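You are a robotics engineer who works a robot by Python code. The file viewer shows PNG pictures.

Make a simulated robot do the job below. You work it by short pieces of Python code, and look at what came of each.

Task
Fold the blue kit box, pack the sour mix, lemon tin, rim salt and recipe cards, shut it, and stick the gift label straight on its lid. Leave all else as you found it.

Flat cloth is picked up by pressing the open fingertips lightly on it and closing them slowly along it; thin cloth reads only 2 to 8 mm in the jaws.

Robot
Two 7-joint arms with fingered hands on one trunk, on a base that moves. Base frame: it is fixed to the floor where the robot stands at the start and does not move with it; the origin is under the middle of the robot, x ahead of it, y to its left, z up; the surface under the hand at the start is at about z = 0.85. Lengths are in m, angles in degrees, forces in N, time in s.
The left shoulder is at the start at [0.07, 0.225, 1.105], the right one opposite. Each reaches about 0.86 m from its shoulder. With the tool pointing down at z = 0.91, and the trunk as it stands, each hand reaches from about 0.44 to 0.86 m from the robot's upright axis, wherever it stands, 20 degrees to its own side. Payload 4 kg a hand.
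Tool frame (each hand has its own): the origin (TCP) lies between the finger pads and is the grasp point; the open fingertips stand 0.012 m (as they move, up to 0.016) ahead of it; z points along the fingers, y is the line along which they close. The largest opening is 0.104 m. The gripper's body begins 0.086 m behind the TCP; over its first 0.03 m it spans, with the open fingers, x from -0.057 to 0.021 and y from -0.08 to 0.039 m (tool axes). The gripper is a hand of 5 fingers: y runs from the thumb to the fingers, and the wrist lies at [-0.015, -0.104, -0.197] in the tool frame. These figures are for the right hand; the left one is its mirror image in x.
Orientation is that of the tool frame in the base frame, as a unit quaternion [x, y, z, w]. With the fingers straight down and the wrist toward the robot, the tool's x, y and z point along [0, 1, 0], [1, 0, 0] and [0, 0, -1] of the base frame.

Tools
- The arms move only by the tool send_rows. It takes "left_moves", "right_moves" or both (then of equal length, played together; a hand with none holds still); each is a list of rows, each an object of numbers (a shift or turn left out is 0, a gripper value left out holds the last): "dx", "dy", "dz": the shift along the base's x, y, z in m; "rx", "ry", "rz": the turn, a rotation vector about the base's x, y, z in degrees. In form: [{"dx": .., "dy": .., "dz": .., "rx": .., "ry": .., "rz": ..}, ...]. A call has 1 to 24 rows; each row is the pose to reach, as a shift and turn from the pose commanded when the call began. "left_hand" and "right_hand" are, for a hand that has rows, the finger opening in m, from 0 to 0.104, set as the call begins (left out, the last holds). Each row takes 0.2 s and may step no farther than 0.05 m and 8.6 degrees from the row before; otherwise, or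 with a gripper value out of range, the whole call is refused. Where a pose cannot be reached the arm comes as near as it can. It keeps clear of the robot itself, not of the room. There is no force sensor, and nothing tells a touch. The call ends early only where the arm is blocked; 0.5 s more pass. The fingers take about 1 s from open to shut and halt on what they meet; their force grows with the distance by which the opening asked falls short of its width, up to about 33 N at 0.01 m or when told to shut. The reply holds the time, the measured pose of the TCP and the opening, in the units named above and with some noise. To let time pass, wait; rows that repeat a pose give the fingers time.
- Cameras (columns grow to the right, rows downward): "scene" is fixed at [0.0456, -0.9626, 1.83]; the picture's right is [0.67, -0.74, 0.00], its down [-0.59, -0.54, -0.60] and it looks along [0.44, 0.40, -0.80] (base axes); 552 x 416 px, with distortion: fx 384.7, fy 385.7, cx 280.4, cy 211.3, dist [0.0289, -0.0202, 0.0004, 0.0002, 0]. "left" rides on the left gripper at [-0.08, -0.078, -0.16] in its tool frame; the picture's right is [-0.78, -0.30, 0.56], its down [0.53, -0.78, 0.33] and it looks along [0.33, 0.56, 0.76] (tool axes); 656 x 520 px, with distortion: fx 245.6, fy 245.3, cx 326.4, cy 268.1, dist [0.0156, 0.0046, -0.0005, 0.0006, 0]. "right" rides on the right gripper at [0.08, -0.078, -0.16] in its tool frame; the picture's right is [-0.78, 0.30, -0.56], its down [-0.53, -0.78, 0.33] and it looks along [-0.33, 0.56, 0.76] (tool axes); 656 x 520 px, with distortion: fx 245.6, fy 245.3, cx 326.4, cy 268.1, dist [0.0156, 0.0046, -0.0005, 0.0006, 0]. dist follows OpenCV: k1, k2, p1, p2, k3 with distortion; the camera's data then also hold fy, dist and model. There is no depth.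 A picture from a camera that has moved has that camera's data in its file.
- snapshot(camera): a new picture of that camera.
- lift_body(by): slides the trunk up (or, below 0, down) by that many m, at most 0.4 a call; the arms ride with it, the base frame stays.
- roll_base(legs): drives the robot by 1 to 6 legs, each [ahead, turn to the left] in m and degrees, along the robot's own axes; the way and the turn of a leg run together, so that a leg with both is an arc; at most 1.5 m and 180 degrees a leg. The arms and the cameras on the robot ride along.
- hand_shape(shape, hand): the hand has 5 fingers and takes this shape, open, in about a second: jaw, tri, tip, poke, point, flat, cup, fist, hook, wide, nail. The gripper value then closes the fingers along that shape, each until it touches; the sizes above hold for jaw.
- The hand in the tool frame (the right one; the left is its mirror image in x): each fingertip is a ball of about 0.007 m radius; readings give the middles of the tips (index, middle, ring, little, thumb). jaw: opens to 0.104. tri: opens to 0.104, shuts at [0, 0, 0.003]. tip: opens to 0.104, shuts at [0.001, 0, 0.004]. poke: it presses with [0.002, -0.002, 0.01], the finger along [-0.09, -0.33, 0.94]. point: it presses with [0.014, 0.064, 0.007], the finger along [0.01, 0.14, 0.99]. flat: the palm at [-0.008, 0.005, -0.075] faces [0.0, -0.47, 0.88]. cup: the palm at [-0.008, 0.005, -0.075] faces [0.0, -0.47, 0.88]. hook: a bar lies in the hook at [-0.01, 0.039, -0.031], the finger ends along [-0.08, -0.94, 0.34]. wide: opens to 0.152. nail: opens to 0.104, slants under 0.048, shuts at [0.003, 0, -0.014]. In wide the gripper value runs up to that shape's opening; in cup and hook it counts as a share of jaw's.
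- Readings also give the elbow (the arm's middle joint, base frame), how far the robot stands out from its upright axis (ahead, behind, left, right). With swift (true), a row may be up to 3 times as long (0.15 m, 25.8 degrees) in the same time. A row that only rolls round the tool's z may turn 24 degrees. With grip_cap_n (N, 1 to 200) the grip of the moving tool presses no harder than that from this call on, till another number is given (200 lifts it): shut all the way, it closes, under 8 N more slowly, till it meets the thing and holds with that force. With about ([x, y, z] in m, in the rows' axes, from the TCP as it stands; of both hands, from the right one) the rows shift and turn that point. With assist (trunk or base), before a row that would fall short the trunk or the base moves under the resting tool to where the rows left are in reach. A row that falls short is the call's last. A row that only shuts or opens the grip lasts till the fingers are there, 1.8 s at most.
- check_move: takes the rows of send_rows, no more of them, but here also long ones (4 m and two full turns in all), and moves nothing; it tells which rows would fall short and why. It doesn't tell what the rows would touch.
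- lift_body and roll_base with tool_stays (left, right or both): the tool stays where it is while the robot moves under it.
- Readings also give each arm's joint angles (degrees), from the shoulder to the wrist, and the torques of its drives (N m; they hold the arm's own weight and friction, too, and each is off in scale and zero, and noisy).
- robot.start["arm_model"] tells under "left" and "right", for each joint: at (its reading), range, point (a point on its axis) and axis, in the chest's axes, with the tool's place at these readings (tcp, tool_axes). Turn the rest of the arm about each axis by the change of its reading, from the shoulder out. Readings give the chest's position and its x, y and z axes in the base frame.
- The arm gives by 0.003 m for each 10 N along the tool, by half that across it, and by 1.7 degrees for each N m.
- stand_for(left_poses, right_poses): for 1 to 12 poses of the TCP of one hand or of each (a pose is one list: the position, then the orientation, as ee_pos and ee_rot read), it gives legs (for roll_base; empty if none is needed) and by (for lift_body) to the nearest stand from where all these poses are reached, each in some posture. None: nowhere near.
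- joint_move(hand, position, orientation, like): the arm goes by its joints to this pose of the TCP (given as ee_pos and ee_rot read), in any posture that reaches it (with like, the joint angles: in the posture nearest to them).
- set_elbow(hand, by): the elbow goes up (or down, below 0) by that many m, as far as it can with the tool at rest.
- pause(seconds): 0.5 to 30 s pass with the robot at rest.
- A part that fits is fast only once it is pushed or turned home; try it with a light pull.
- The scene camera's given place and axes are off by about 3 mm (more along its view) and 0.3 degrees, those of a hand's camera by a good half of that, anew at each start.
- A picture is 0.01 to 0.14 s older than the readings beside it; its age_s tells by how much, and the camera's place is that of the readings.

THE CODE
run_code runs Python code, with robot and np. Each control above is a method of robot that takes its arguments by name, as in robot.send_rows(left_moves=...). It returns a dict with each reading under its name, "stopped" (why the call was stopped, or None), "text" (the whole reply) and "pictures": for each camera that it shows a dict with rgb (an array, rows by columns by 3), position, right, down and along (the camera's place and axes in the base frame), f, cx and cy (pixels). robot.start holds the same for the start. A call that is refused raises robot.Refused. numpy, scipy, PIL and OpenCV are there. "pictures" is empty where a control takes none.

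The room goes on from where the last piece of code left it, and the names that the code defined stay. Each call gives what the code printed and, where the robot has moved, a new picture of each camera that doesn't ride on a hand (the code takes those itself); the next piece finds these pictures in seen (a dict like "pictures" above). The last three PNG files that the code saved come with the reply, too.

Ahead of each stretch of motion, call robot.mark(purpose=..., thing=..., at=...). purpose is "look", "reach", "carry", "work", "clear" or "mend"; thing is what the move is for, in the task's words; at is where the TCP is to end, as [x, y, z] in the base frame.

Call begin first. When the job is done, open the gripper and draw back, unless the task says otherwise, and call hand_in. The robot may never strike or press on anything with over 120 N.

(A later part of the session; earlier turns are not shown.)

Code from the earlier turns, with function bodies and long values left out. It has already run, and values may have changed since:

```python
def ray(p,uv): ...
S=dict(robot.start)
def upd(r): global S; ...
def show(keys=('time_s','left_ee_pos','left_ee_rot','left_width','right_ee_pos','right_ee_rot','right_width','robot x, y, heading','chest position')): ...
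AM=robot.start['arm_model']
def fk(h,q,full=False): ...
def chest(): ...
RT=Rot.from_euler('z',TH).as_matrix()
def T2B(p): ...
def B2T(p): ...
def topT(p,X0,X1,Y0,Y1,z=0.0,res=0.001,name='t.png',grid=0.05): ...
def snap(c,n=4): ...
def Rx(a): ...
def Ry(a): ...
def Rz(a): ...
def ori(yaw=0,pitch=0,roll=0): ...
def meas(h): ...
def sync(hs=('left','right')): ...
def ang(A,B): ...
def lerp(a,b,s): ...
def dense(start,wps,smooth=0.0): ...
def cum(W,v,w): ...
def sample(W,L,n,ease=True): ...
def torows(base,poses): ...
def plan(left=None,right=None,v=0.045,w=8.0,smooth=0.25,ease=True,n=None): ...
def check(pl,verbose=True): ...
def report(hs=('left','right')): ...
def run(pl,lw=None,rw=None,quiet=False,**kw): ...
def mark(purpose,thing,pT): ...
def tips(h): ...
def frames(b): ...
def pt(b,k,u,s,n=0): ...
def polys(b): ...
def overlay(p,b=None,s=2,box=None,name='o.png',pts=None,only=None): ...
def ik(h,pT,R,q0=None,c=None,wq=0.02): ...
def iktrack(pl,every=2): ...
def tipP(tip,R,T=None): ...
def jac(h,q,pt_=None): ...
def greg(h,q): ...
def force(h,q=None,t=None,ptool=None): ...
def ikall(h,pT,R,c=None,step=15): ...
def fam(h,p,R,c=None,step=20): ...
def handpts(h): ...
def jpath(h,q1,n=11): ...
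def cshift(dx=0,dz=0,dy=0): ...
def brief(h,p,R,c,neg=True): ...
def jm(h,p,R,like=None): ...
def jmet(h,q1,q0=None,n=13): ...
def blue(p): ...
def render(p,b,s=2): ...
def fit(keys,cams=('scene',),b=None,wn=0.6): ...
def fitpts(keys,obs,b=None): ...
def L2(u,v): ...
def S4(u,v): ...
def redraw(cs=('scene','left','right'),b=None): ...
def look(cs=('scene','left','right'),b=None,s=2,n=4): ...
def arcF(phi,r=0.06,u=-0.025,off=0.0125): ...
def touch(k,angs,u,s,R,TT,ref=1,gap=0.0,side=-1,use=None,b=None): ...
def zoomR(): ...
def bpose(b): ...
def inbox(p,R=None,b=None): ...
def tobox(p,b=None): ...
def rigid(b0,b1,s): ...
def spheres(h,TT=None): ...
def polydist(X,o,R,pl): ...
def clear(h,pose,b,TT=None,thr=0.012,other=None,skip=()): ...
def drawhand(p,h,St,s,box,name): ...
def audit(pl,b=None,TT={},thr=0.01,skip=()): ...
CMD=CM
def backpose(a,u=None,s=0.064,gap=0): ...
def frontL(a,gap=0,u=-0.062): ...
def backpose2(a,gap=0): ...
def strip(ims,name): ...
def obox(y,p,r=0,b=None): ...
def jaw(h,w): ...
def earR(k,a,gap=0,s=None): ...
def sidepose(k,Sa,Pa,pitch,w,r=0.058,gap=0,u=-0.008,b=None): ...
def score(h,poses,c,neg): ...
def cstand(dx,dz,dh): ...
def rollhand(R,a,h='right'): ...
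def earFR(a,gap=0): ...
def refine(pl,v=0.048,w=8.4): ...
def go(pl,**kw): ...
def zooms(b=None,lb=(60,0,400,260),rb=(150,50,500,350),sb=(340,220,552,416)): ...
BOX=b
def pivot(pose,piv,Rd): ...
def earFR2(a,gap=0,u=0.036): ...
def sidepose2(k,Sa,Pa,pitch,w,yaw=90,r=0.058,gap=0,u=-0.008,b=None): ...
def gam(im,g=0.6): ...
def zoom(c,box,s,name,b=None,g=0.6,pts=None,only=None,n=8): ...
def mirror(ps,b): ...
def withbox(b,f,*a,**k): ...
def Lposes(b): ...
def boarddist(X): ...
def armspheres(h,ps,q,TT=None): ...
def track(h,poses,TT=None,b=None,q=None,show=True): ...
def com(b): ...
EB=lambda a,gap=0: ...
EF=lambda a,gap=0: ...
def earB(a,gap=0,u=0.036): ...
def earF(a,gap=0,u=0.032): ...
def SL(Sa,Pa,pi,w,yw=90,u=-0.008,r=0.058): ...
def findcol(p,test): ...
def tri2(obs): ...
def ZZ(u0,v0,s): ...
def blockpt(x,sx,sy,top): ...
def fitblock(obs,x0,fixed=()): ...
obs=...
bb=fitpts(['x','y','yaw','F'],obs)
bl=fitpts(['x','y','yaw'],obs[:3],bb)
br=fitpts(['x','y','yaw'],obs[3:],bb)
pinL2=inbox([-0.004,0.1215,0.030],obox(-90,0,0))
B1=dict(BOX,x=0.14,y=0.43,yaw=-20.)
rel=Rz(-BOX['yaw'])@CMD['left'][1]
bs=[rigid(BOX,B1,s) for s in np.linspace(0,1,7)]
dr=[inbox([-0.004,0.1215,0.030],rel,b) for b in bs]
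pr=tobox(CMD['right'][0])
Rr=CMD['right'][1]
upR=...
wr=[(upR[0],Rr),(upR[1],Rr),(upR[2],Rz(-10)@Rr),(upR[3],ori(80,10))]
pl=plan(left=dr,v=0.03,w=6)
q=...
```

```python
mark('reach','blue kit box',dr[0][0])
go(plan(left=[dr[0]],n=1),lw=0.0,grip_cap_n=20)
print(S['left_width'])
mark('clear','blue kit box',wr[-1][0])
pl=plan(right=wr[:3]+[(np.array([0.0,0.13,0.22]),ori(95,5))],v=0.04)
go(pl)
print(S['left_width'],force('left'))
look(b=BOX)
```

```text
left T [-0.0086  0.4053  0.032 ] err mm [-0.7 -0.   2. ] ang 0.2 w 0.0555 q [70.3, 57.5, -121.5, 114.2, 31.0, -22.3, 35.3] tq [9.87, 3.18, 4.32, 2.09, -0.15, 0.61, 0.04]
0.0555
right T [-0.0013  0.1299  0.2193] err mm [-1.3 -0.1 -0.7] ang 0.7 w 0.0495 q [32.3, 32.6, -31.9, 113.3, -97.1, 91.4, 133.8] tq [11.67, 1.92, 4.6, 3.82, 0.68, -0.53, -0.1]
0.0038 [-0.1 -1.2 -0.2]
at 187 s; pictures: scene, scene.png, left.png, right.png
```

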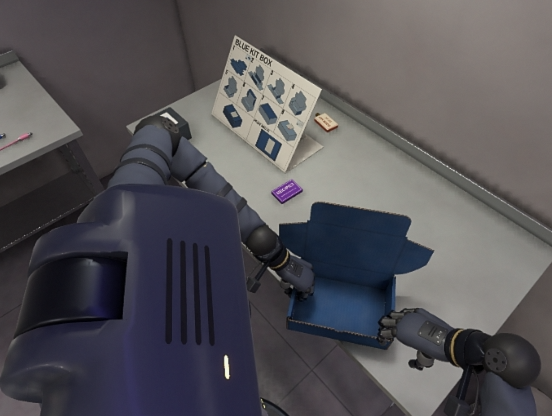

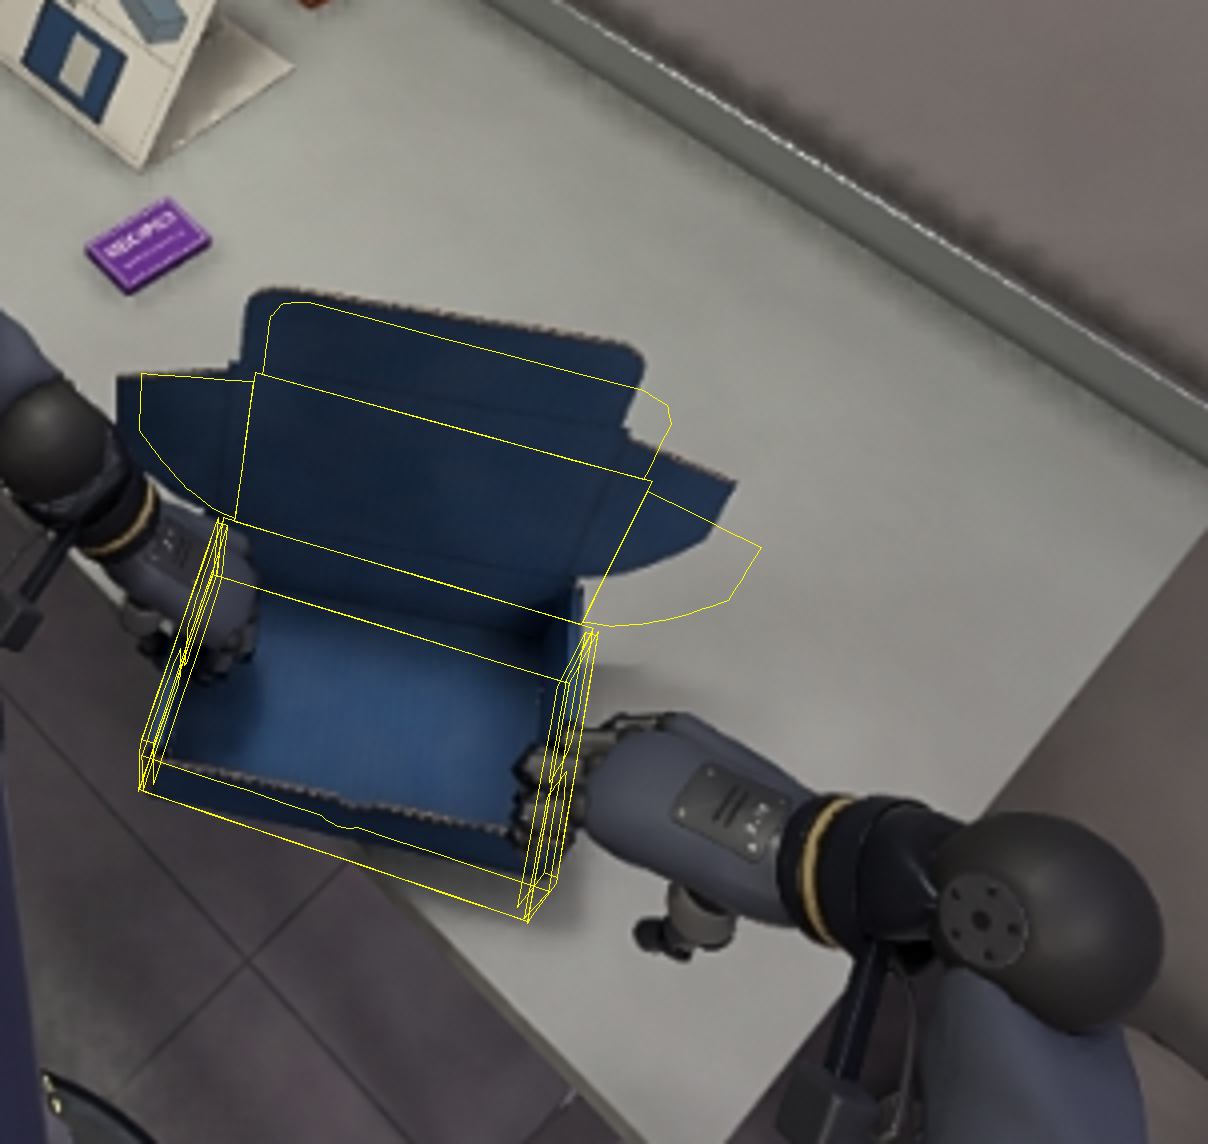

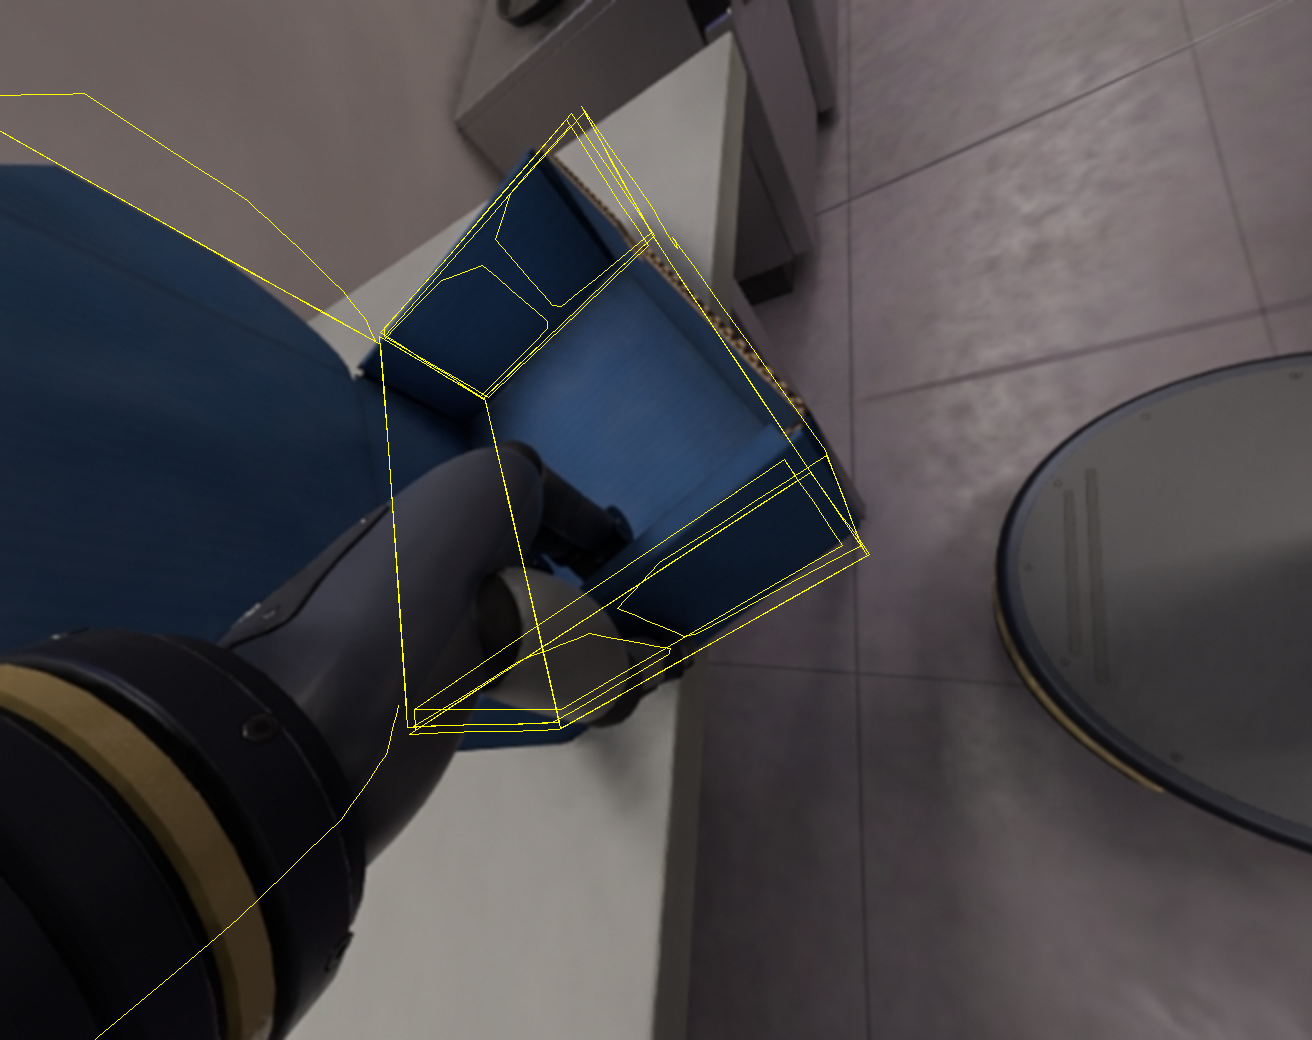

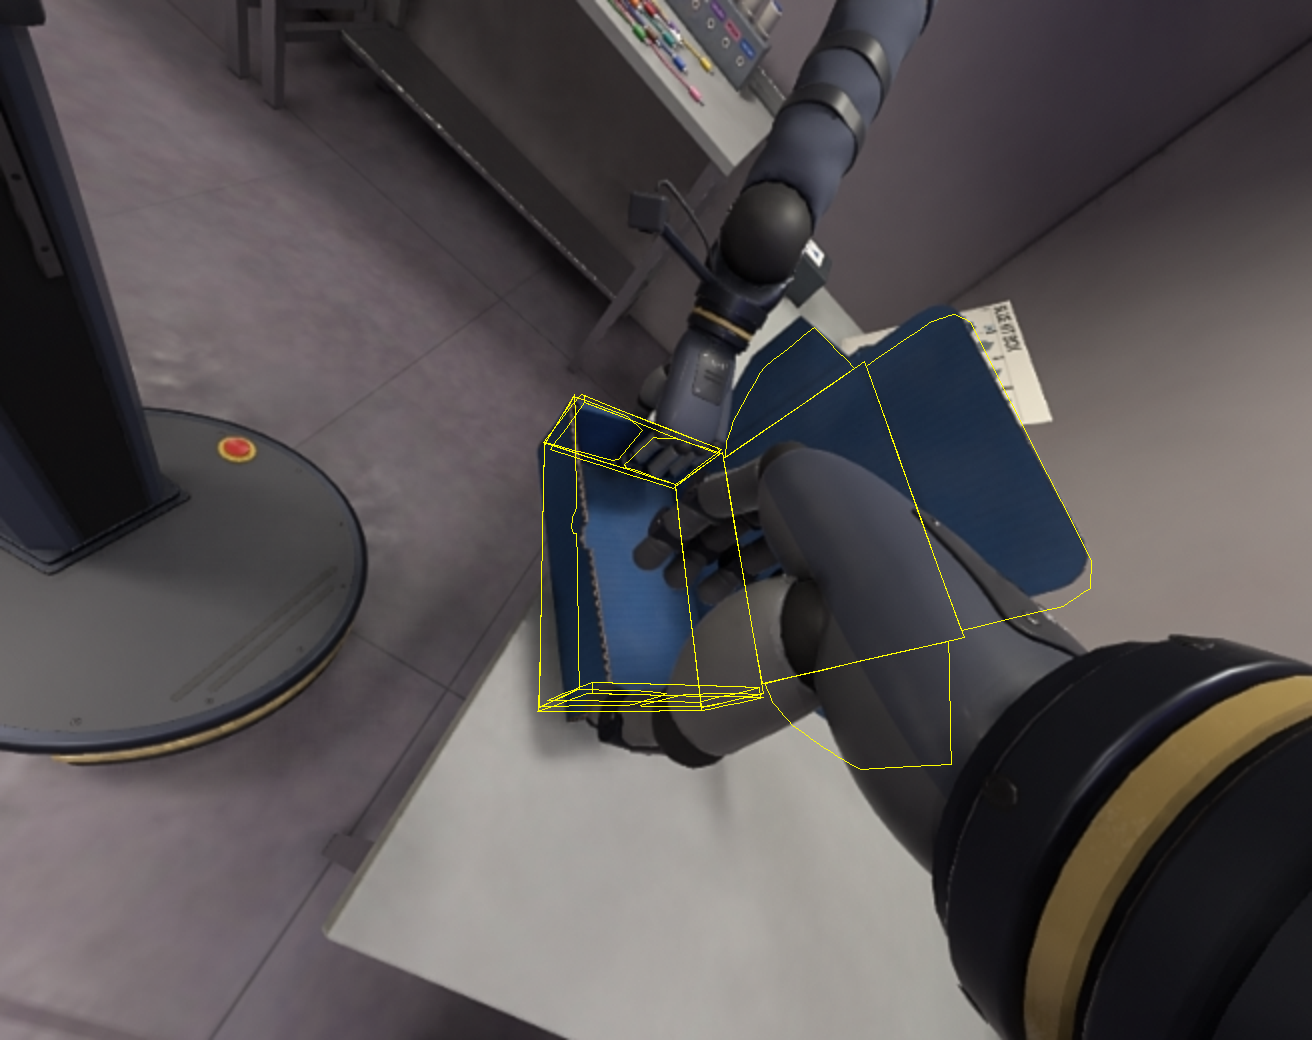

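```python
obs=[('left','F',0.1225,0.0785,L2(803,412)),('left','F',-0.1225,0.0785,L2(545,148)),('left','B',-0.1185,0.0785,L2(360,375)),('left','SL',-0.0825,0,L2(863,520)),
('scene','LL',0.129,0.069,S4(116,377)+np.array([1.3,1.3])),('scene','LR',0.129,0.069,S4(737,483)+np.array([1.6,1.6])),('right','F',0.1225,0.0785,L2(573,405))]
bb=fitpts(['x','y','z','yaw','rx','ry'],obs)
redraw(b=bb)
print(tobox(meas('left')[0],bb))
```

```text
{'x': 0.0651, 'y': 0.3052, 'z': 0.0004, 'yaw': 35.9, 'rx': 0.4, 'ry': 0.5} [ 1.6 -0.9 -2.  -1.4  0.9  2.1 -1.5  2.   1.3  0.4  1.1  1.5 -0.   0.6]
[-0.00063483  0.12386386  0.03      ]
at 187 s; pictures: scene.png, left.png, right.png
```

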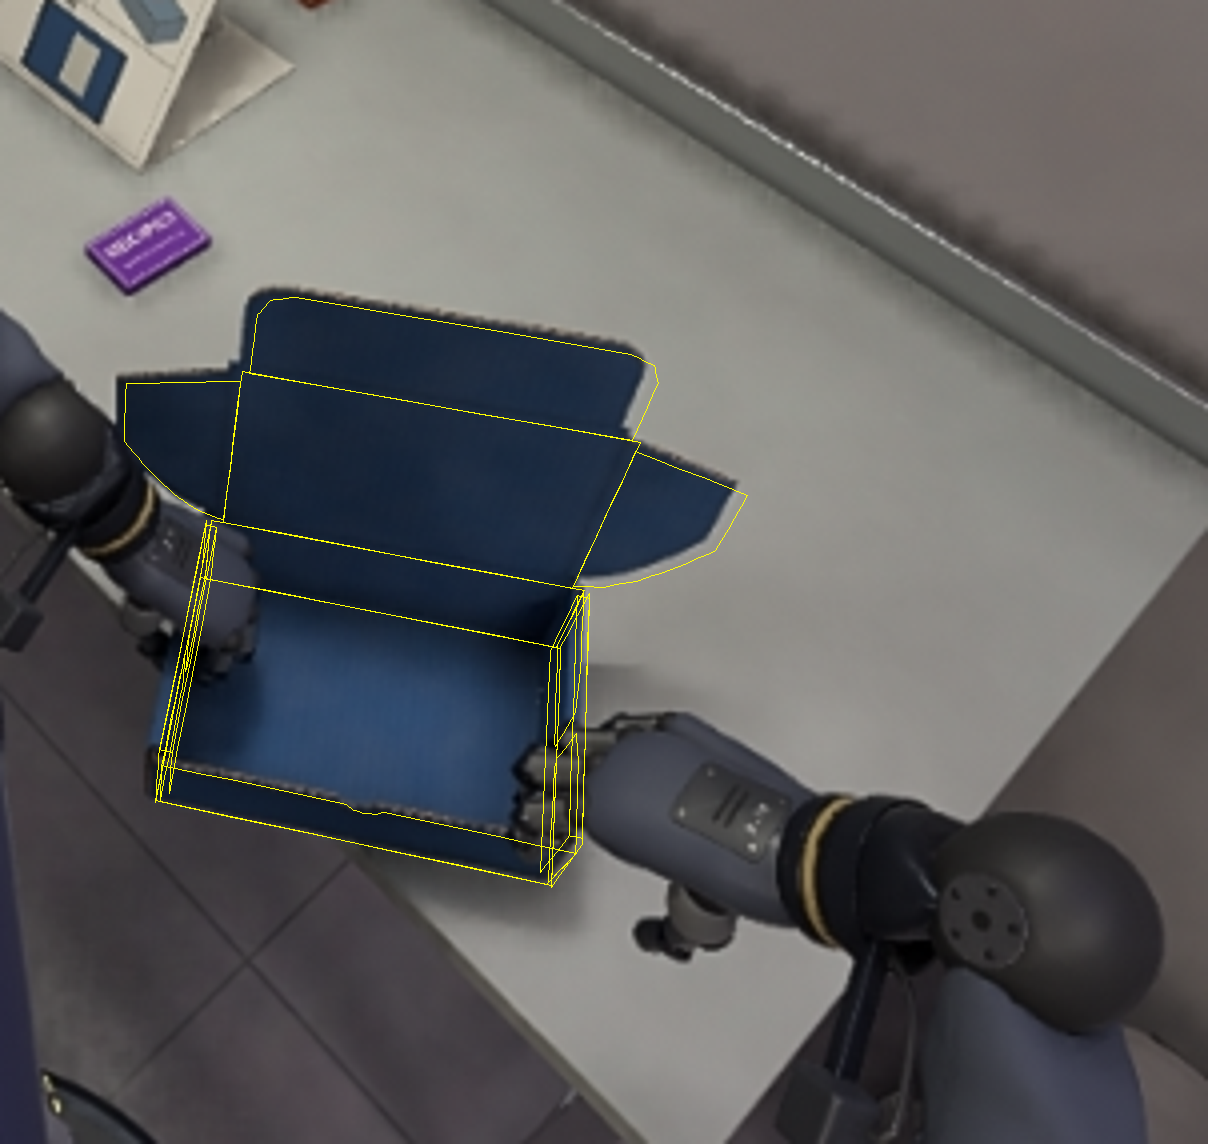

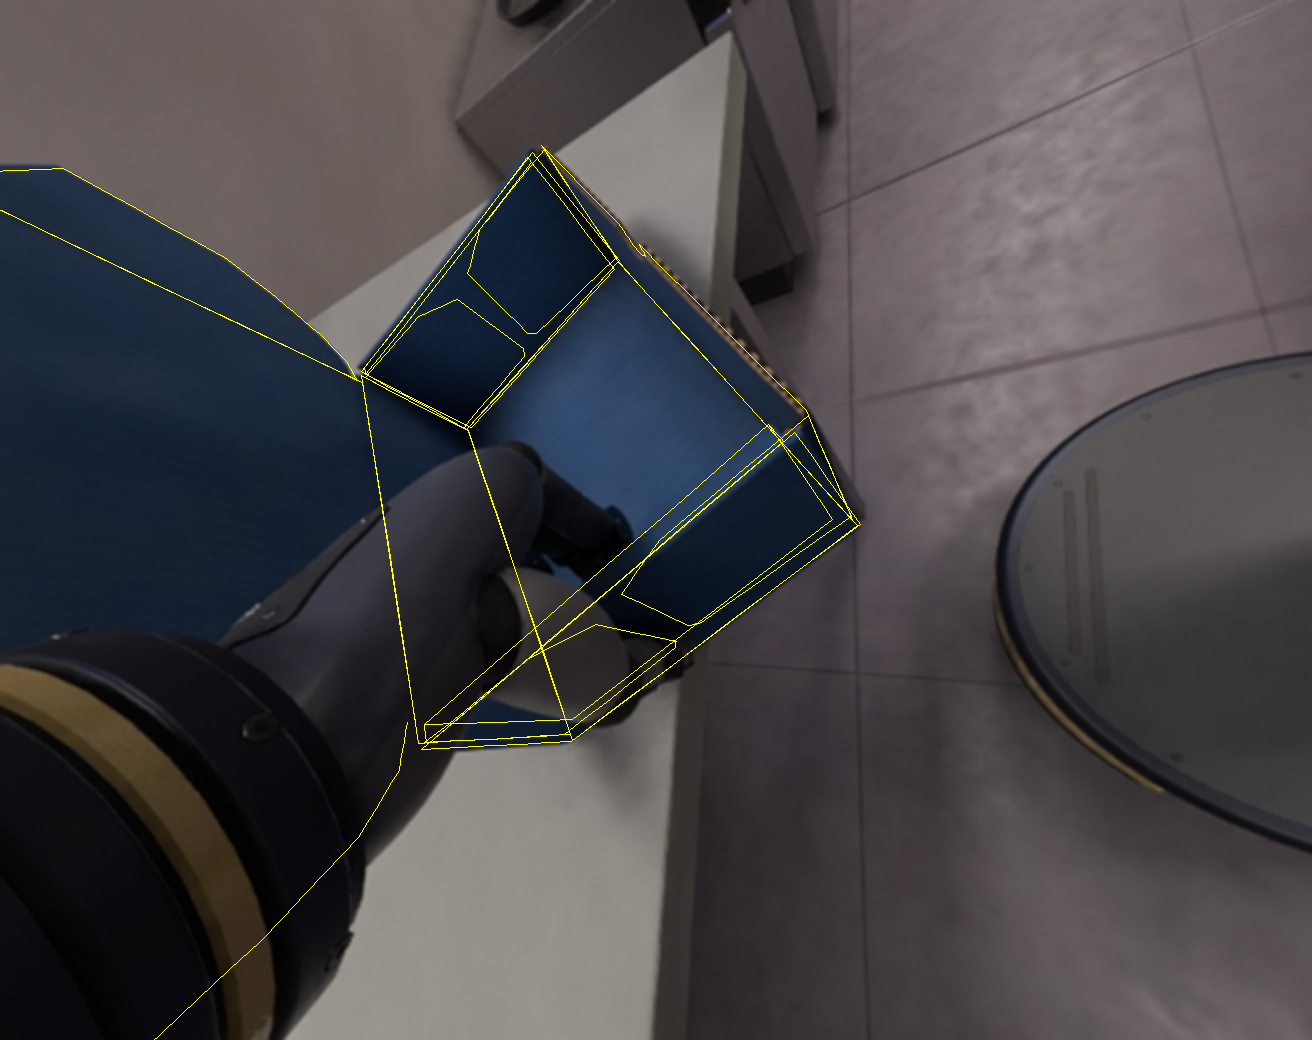

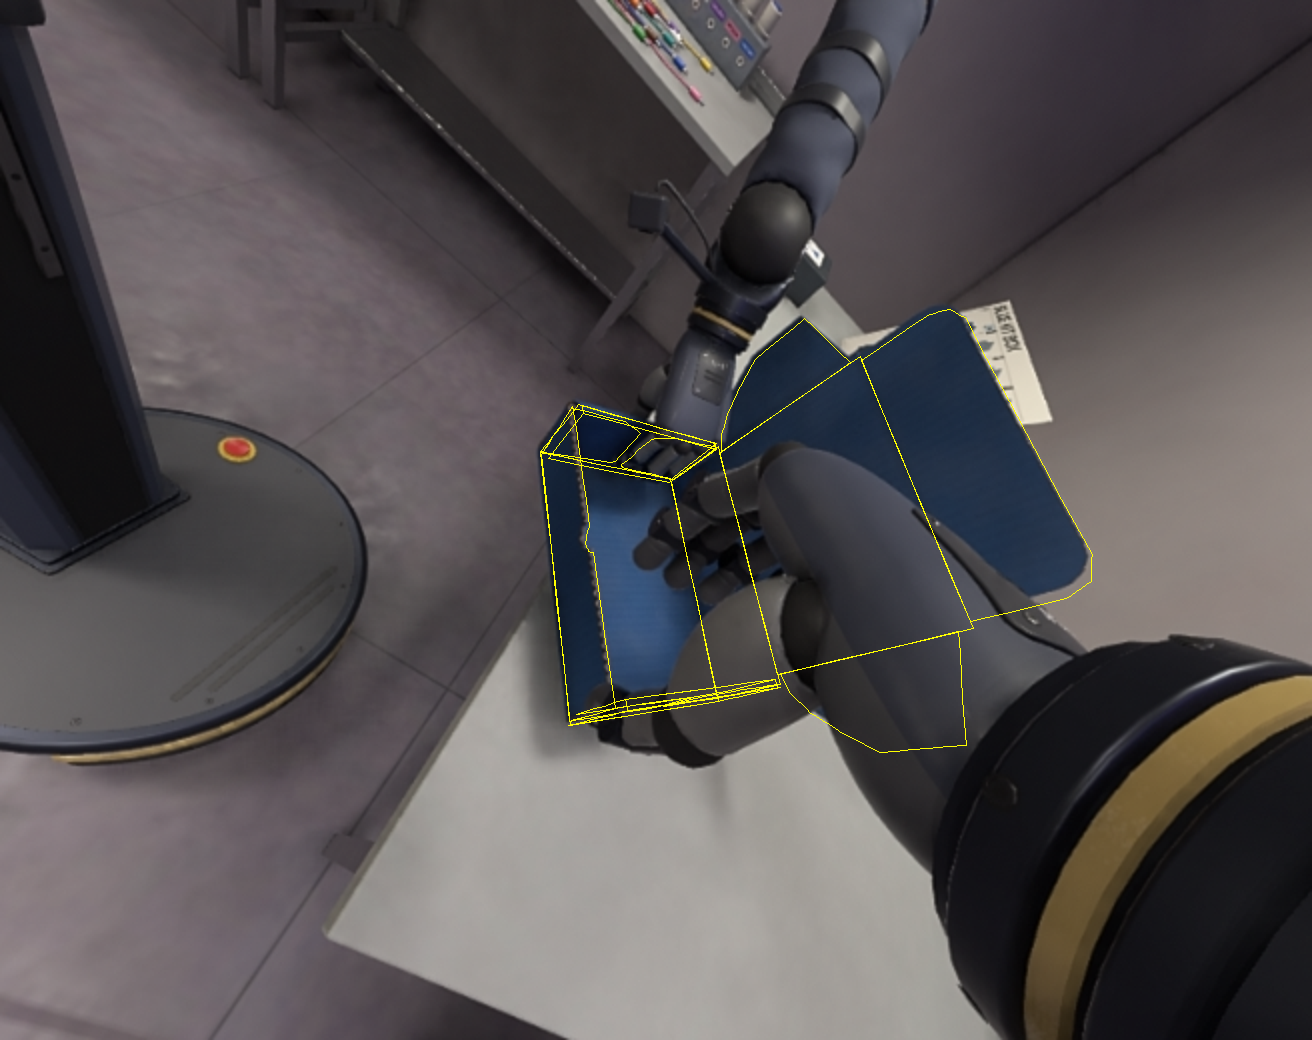

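```python
BOX.update(x=0.0651,y=0.3052,yaw=35.9)
prel=tobox(CMD['left'][0]); rel=Rz(-BOX['yaw'])@CMD['left'][1]
B1=dict(BOX,x=0.135,y=0.43,yaw=-20.)
bs=[rigid(BOX,B1,s) for s in np.linspace(0,1,8)]
dr=[inbox(prel+[0,0,0.005 if 0<i<7 else 0],rel,b) for i,b in enumerate(bs)]
pl=plan(left=dr[1:],v=0.03,w=6)
print(len(pl['left'])); t=check(pl,False)['text']; print(t)
if 'every row is in reach' in t:
    mark('carry','blue kit box',dr[-1][0])
    go(pl)
    print(force('left'))
    look(b=B1)
```

```text
11
every row is in reach
left fingertips at the last pose, as now bent (base frame): [[0.583, -0.579, 0.877], [0.597, -0.586, 0.878], [0.612, -0.593, 0.881], [0.625, -0.602, 0.893], [0.596, -0.566, 0.879]]
left T [0.1783 0.5469 0.0297] err mm [ 1.3  0.3 -0.3] ang 0.1 w 0.0036 q [54.5, 31.9, -58.1, 32.5, 94.8, -87.5, -121.2] tq [16.11, 5.74, 2.4, 1.81, 0.64, -0.29, 0.0]
[-0.1 -0.6  0.4]
at 192 s; pictures: scene, scene.png, left.png, right.png
```

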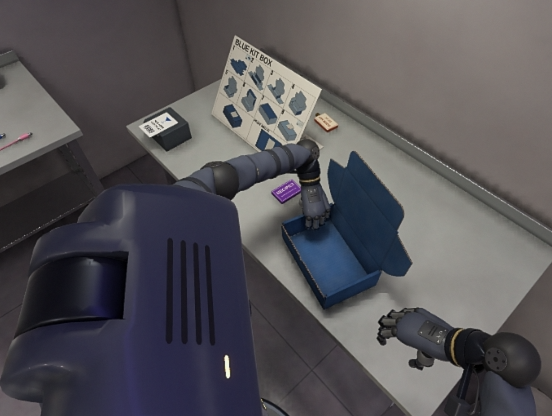

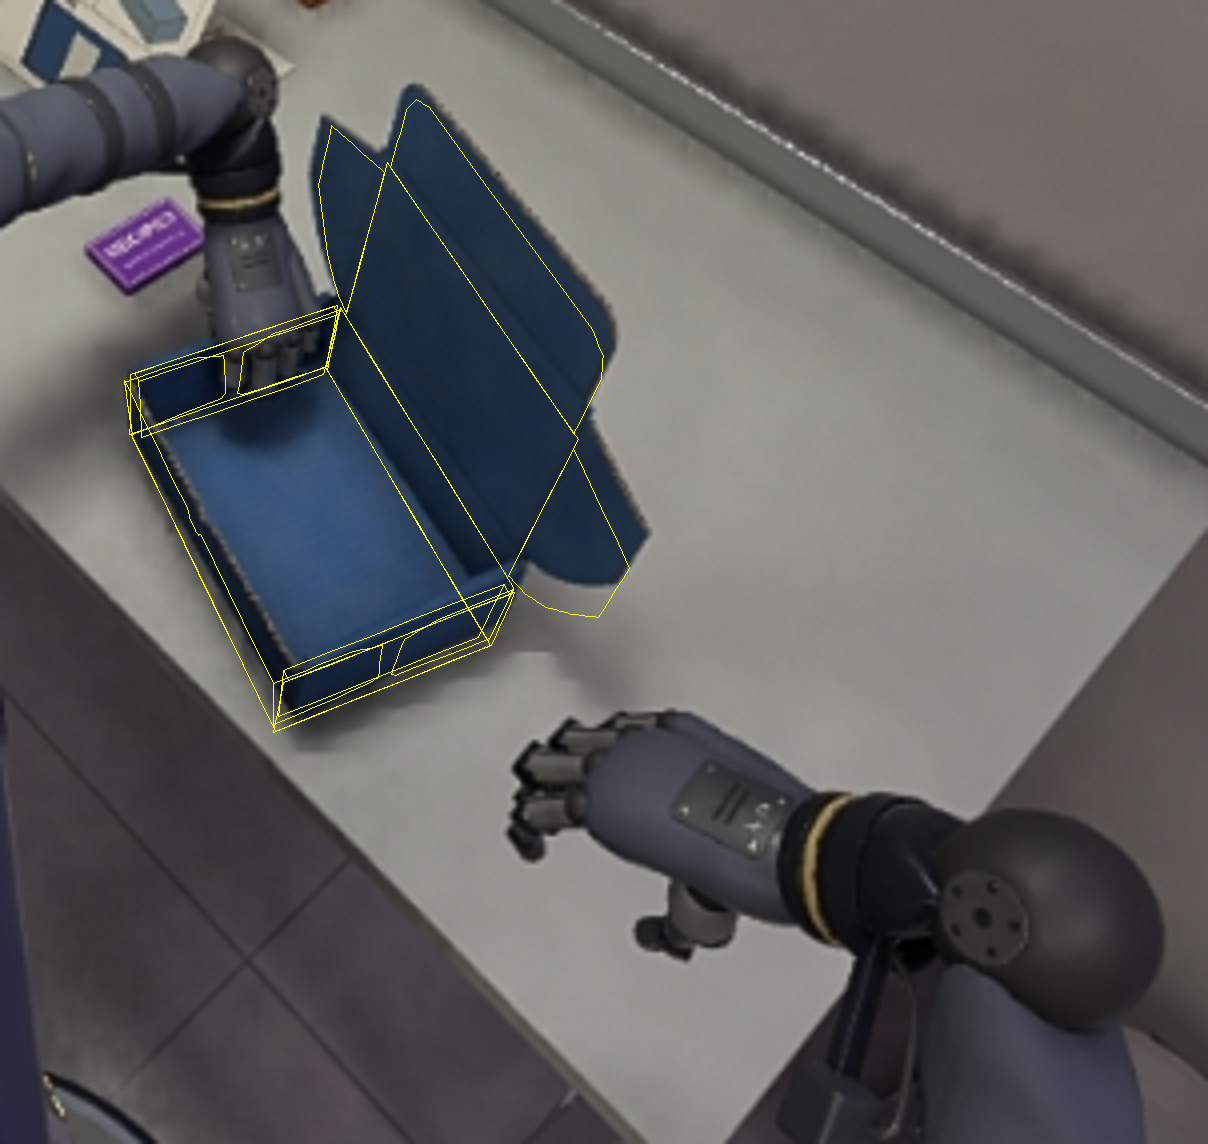

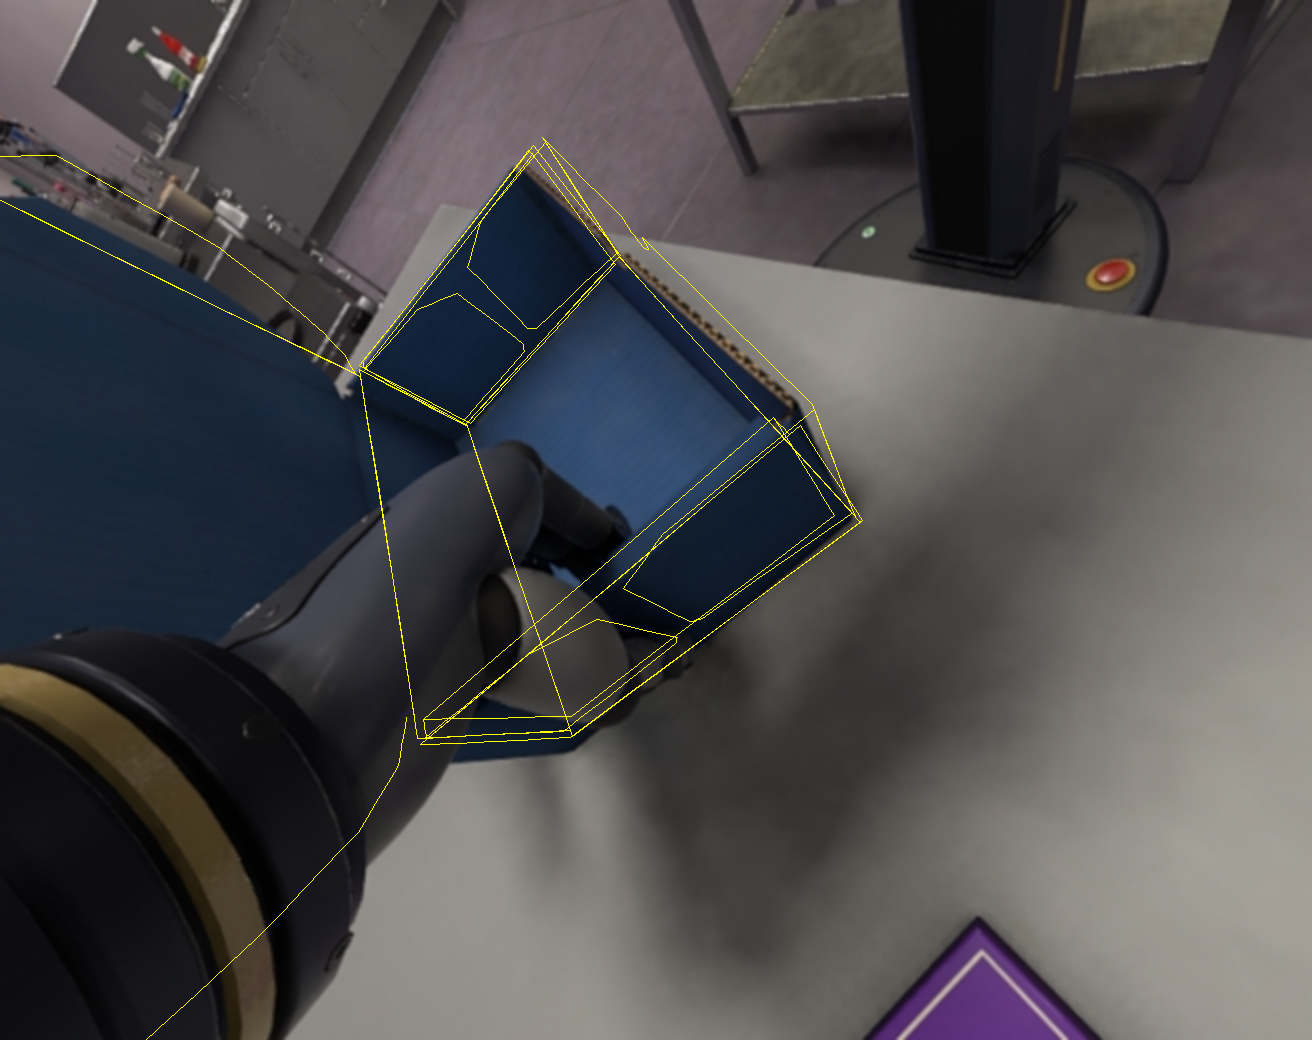

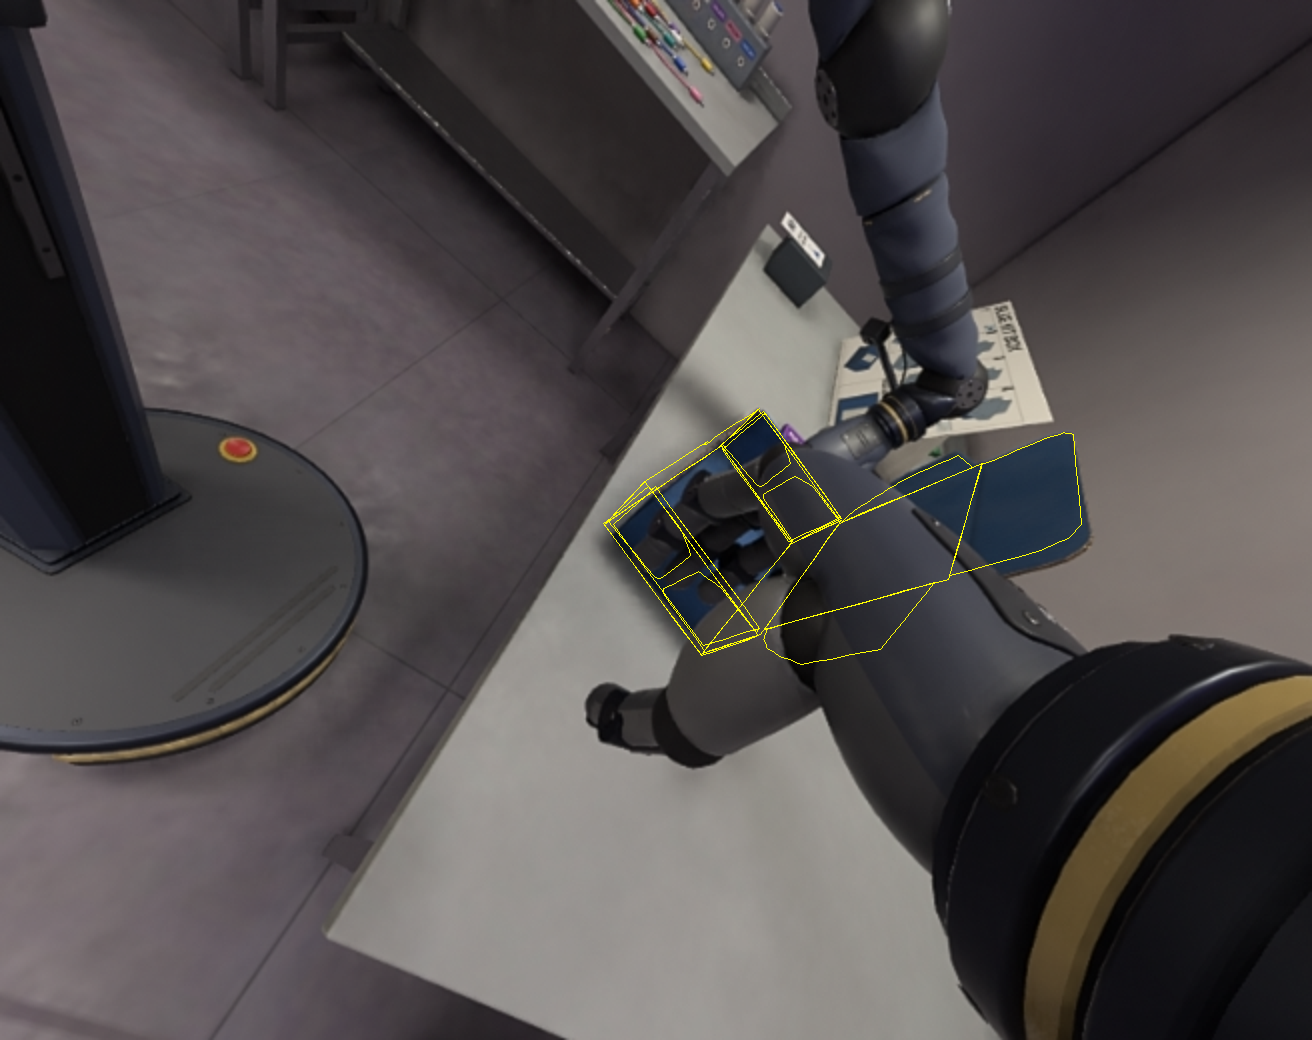

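```python
obs=[('left','F',0.1225,0.0785,L2(797,402)),('left','F',-0.1225,0.0785,L2(527,167)),('left','B',-0.1185,0.0785,L2(345,397)),('left','SL',-0.0825,0,L2(855,510))]
bb=fitpts(['x','y','yaw','F'],obs,B1); BOX.update(bb)
def standT(x,y,hd,z): return T2B([x,y,z]),RT@Rz(hd)
def armS(h,ps,q,c,TT=None):
    sp=spheres(h,TT); X=ps[0]+sp[:,:3]@ps[1].T
    cp,C=c; pts=B2T(cp+fk(h,q,True)[2]@C.T)
    A=np.vstack([pts[3]+(pts[5]-pts[3])*t for t in np.linspace(0,1,12)]+[pts[1]+(pts[3]-pts[1])*t for t in np.linspace(0,1,6)])
    return np.vstack([X,A]),np.r_[sp[:,3],[0.05]*12,[0.06]*6]
def fam(h,ps,c,neg=True,step=15):
    for q,m,el in ikall(h,*ps,c,step):
        if (q[5]<0)!=neg: continue
        X,r=armS(h,ps,q,c,jaw(h,0.1))
        print('  ',np.round(q).astype(int),'m %.0f'%m,'elbow',np.round(el,2),'board %.3f'%(boarddist(X)-r).min())
gs=(np.array([0.556,0.847,0.012]),ori(-98,0))
for hd,z in ((-55,0.5),(-55,0.59),(-35,0.55),(-70,0.55)):
    print(hd,z); fam('left',gs,standT(-0.11,0.98,hd,z))
print(chest()[0],np.round(RT.T@chest()[1],2),S['left_elbow'])
```

```text
{'x': 0.1428, 'y': 0.429, 'yaw': -16.4, 'F': 86.3} [ 0.1 -0.7 -3.9 -1.9  1.1 -0.4  0.6  1.9]
-55 0.5
   [ 13  33  15  64  62 -76 -74] m 39 elbow [0.31 1.09 0.24] board -0.049
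   [ 12  40   3  64  74 -68 -71] m 47 elbow [0.33 1.12 0.26] board -0.045
   [ 12  48 -10  64  86 -60 -69] m 55 elbow [0.35 1.14 0.29] board -0.041
   [ 16  56 -26  64  98 -52 -69] m 62 elbow [0.37 1.15 0.32] board -0.025
   [ 25  62 -46  64 113 -44 -72] m 51 elbow [0.39 1.15 0.35] board -0.000
   [ 40  66 -73  64 130 -37 -79] m 34 elbow [0.41 1.14 0.39] board 0.024
   [  59   66 -103   64  152  -32  -90] m 12 elbow [0.43 1.12 0.42] board 0.041
   [  81   20  144   64  -75  -67 -143] m 3 elbow [0.39 0.88 0.44] board 0.032
   [  76   14  133   64  -64  -75 -140] m 14 elbow [0.37 0.86 0.41] board 0.016
   [  70   10  121   64  -52  -82 -136] m 26 elbow [0.35 0.85 0.38] board -0.005
   [  63    6  109   64  -40  -88 -130] m 27 elbow [0.32 0.85 0.34] board -0.027
   [  55    5   97   64  -27  -92 -123] m 23 elbow [0.31 0.86 0.31] board -0.047
   [  47    5   85   64  -14  -95 -116] m 20 elbow [0.29 0.88 0.28] board -0.047
   [  40    6   73   64   -1  -96 -107] m 19 elbow [0.28 0.91 0.25] board -0.044
   [ 33   9  61  64  12 -95 -99] m 20 elbow [0.28 0.94 0.23] board -0.041
   [ 26  14  49  64  26 -93 -91] m 22 elbow [0.28 0.98 0.22] board -0.038
   [ 21  19  38  64  38 -88 -84] m 27 elbow [0.28 1.02 0.22] board -0.042
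   [ 16  26  27  64  50 -83 -79] m 32 elbow [0.3  1.06 0.22] board -0.047
-55 0.59
   [ 20  32   6  40  70 -63 -89] m 38 elbow [0.33 1.06 0.34] board -0.031
   [ 20  37  -9  40  83 -58 -88] m 38 elbow [0.34 1.08 0.35] board -0.020
   [ 22  42 -24  40  97 -53 -88] m 38 elbow [0.35 1.09 0.36] board -0.008
   [ 26  46 -41  40 113 -47 -90] m 38 elbow [0.37 1.09 0.38] board 0.005
   [ 31  50 -59  40 129 -43 -94] m 35 elbow [0.38 1.09 0.4 ] board 0.018
   [  39   51  -79   40  148  -39 -100] m 16 elbow [0.4  1.08 0.42] board 0.030
   [  60   47 -138   40 -150  -39 -125] m 9 elbow [0.42 1.02 0.46] board 0.048
   [  60   19  136   40  -59  -67 -134] m 11 elbow [0.36 0.91 0.42] board 0.018
   [  55   16  123   40  -46  -72 -130] m 24 elbow [0.35 0.91 0.4 ] board 0.007
   [  51   14  110   40  -33  -75 -126] m 37 elbow [0.33 0.91 0.39] board -0.005
   [  46   13   97   40  -20  -77 -121] m 36 elbow [0.32 0.92 0.37] board -0.017
   [  41   13   84   40   -7  -79 -116] m 36 elbow [0.31 0.93 0.35] board -0.027
   [  36   14   71   40    6  -79 -110] m 36 elbow [0.3  0.95 0.34] board -0.035
   [  31   16   58   40   19  -78 -105] m 37 elbow [0.3  0.97 0.33] board -0.040
   [  27   19   45   40   31  -75 -100] m 38 elbow [0.3  1.   0.32] board -0.043
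   [ 23  23  32  40  44 -72 -95] m 38 elbow [0.31 1.02 0.32] board -0.043
   [ 21  27  19  40  57 -68 -92] m 38 elbow [0.31 1.04 0.33] board -0.039
-35 0.55
   [ 47  14  -4  20  54 -64 -93] m 18 elbow [0.32 1.05 0.35] board -0.026
   [ 47  17 -18  20  68 -62 -92] m 18 elbow [0.33 1.05 0.35] board -0.023
   [ 49  19 -34  20  82 -59 -91] m 18 elbow [0.33 1.06 0.35] board -0.020
   [ 50  21 -49  20  97 -57 -91] m 18 elbow [0.34 1.06 0.36] board -0.015
   [ 52  22 -65  20 112 -54 -92] m 18 elbow [0.35 1.07 0.37] board -0.010
   [ 55  23 -80  20 128 -52 -94] m 18 elbow [0.35 1.07 0.37] board -0.006
   [ 58  23 -96  20 144 -50 -96] m 18 elbow [0.35 1.06 0.38] board -0.001
   [  60   22 -112   20  161  -49  -99] m 3 elbow [0.36 1.06 0.39] board 0.003
   [  64    8  143   20  -85  -59 -115] m 4 elbow [0.34 1.01 0.4 ] board 0.002
   [  63    6  128   20  -71  -61 -114] m 18 elbow [0.34 1.   0.39] board -0.002
   [  61    5  114   20  -57  -64 -113] m 18 elbow [0.33 1.   0.38] board -0.007
   [  58    4   99   20  -43  -66 -111] m 18 elbow [0.33 1.   0.37] board -0.012
   [  56    4   84   20  -29  -67 -109] m 18 elbow [0.32 1.   0.37] board -0.016
   [  53    5   70   20  -15  -68 -106] m 18 elbow [0.32 1.01 0.36] board -0.021
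   [  51    6   55   20   -1  -68 -103] m 18 elbow [0.32 1.01 0.35] board -0.024
   [  49    7   40   20   12  -68 -101] m 18 elbow [0.32 1.02 0.35] board -0.027
   [ 48   9  26  20  26 -67 -98] m 18 elbow [0.32 1.03 0.35] board -0.028
   [ 47  12  11  20  40 -66 -95] m 18 elbow [0.32 1.04 0.34] board -0.028
-70 0.55
   [ -9  40  27  60  79 -65 -81] m 50 elbow [0.32 1.09 0.3 ] board -0.038
   [-13  46  16  60  91 -57 -80] m 53 elbow [0.34 1.1  0.33] board -0.029
   [-15  54   5  60 105 -50 -82] m 51 elbow [0.37 1.11 0.36] board -0.008
   [-14  61  -9  60 121 -43 -86] m 43 elbow [0.39 1.11 0.39] board 0.014
   [ -9  68 -27  60 140 -37 -94] m 24 elbow [0.41 1.1  0.42] board 0.032
   [   5   73  -53   60  162  -33 -106] m 2 elbow [0.43 1.08 0.44] board 0.047
   [  57   73 -129   60 -149  -35 -133] m 15 elbow [0.45 1.02 0.48] board 0.064
   [  64   33  142   60  -60  -76 -146] m 5 elbow [0.39 0.84 0.42] board 0.025
   [  58   28  132   60  -48  -83 -141] m 15 elbow [0.36 0.83 0.39] board 0.005
   [  52   24  122   60  -36  -88 -135] m 25 elbow [0.34 0.83 0.36] board -0.015
   [  45   20  111   60  -23  -91 -129] m 24 elbow [0.32 0.84 0.33] board -0.034
   [  37   18  100   60  -10  -94 -121] m 21 elbow [0.3  0.86 0.3 ] board -0.047
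   [  30   18   90   60    4  -94 -114] m 21 elbow [0.29 0.89 0.28] board -0.048
   [  22   18   79   60   17  -93 -106] m 22 elbow [0.28 0.92 0.27] board -0.048
   [ 15  20  68  60  30 -90 -99] m 25 elbow [0.28 0.96 0.26] board -0.047
   [  8  24  58  60  43 -85 -93] m 30 elbow [0.28 0.99 0.26] board -0.045
   [  2  28  47  60  55 -79 -88] m 36 elbow [0.29 1.03 0.27] board -0.043
   [ -4  34  37  60  67 -72 -84] m 43 elbow [0.31 1.06 0.28] board -0.040
[-0.0119 -0.8096  1.3516] [[ 1.    0.08  0.  ]
 [-0.08  1.    0.  ]
 [-0.    0.    1.  ]] [0.3658, -0.49, 1.1891]
at 192 s; pictures: none, as the robot has not moved
```

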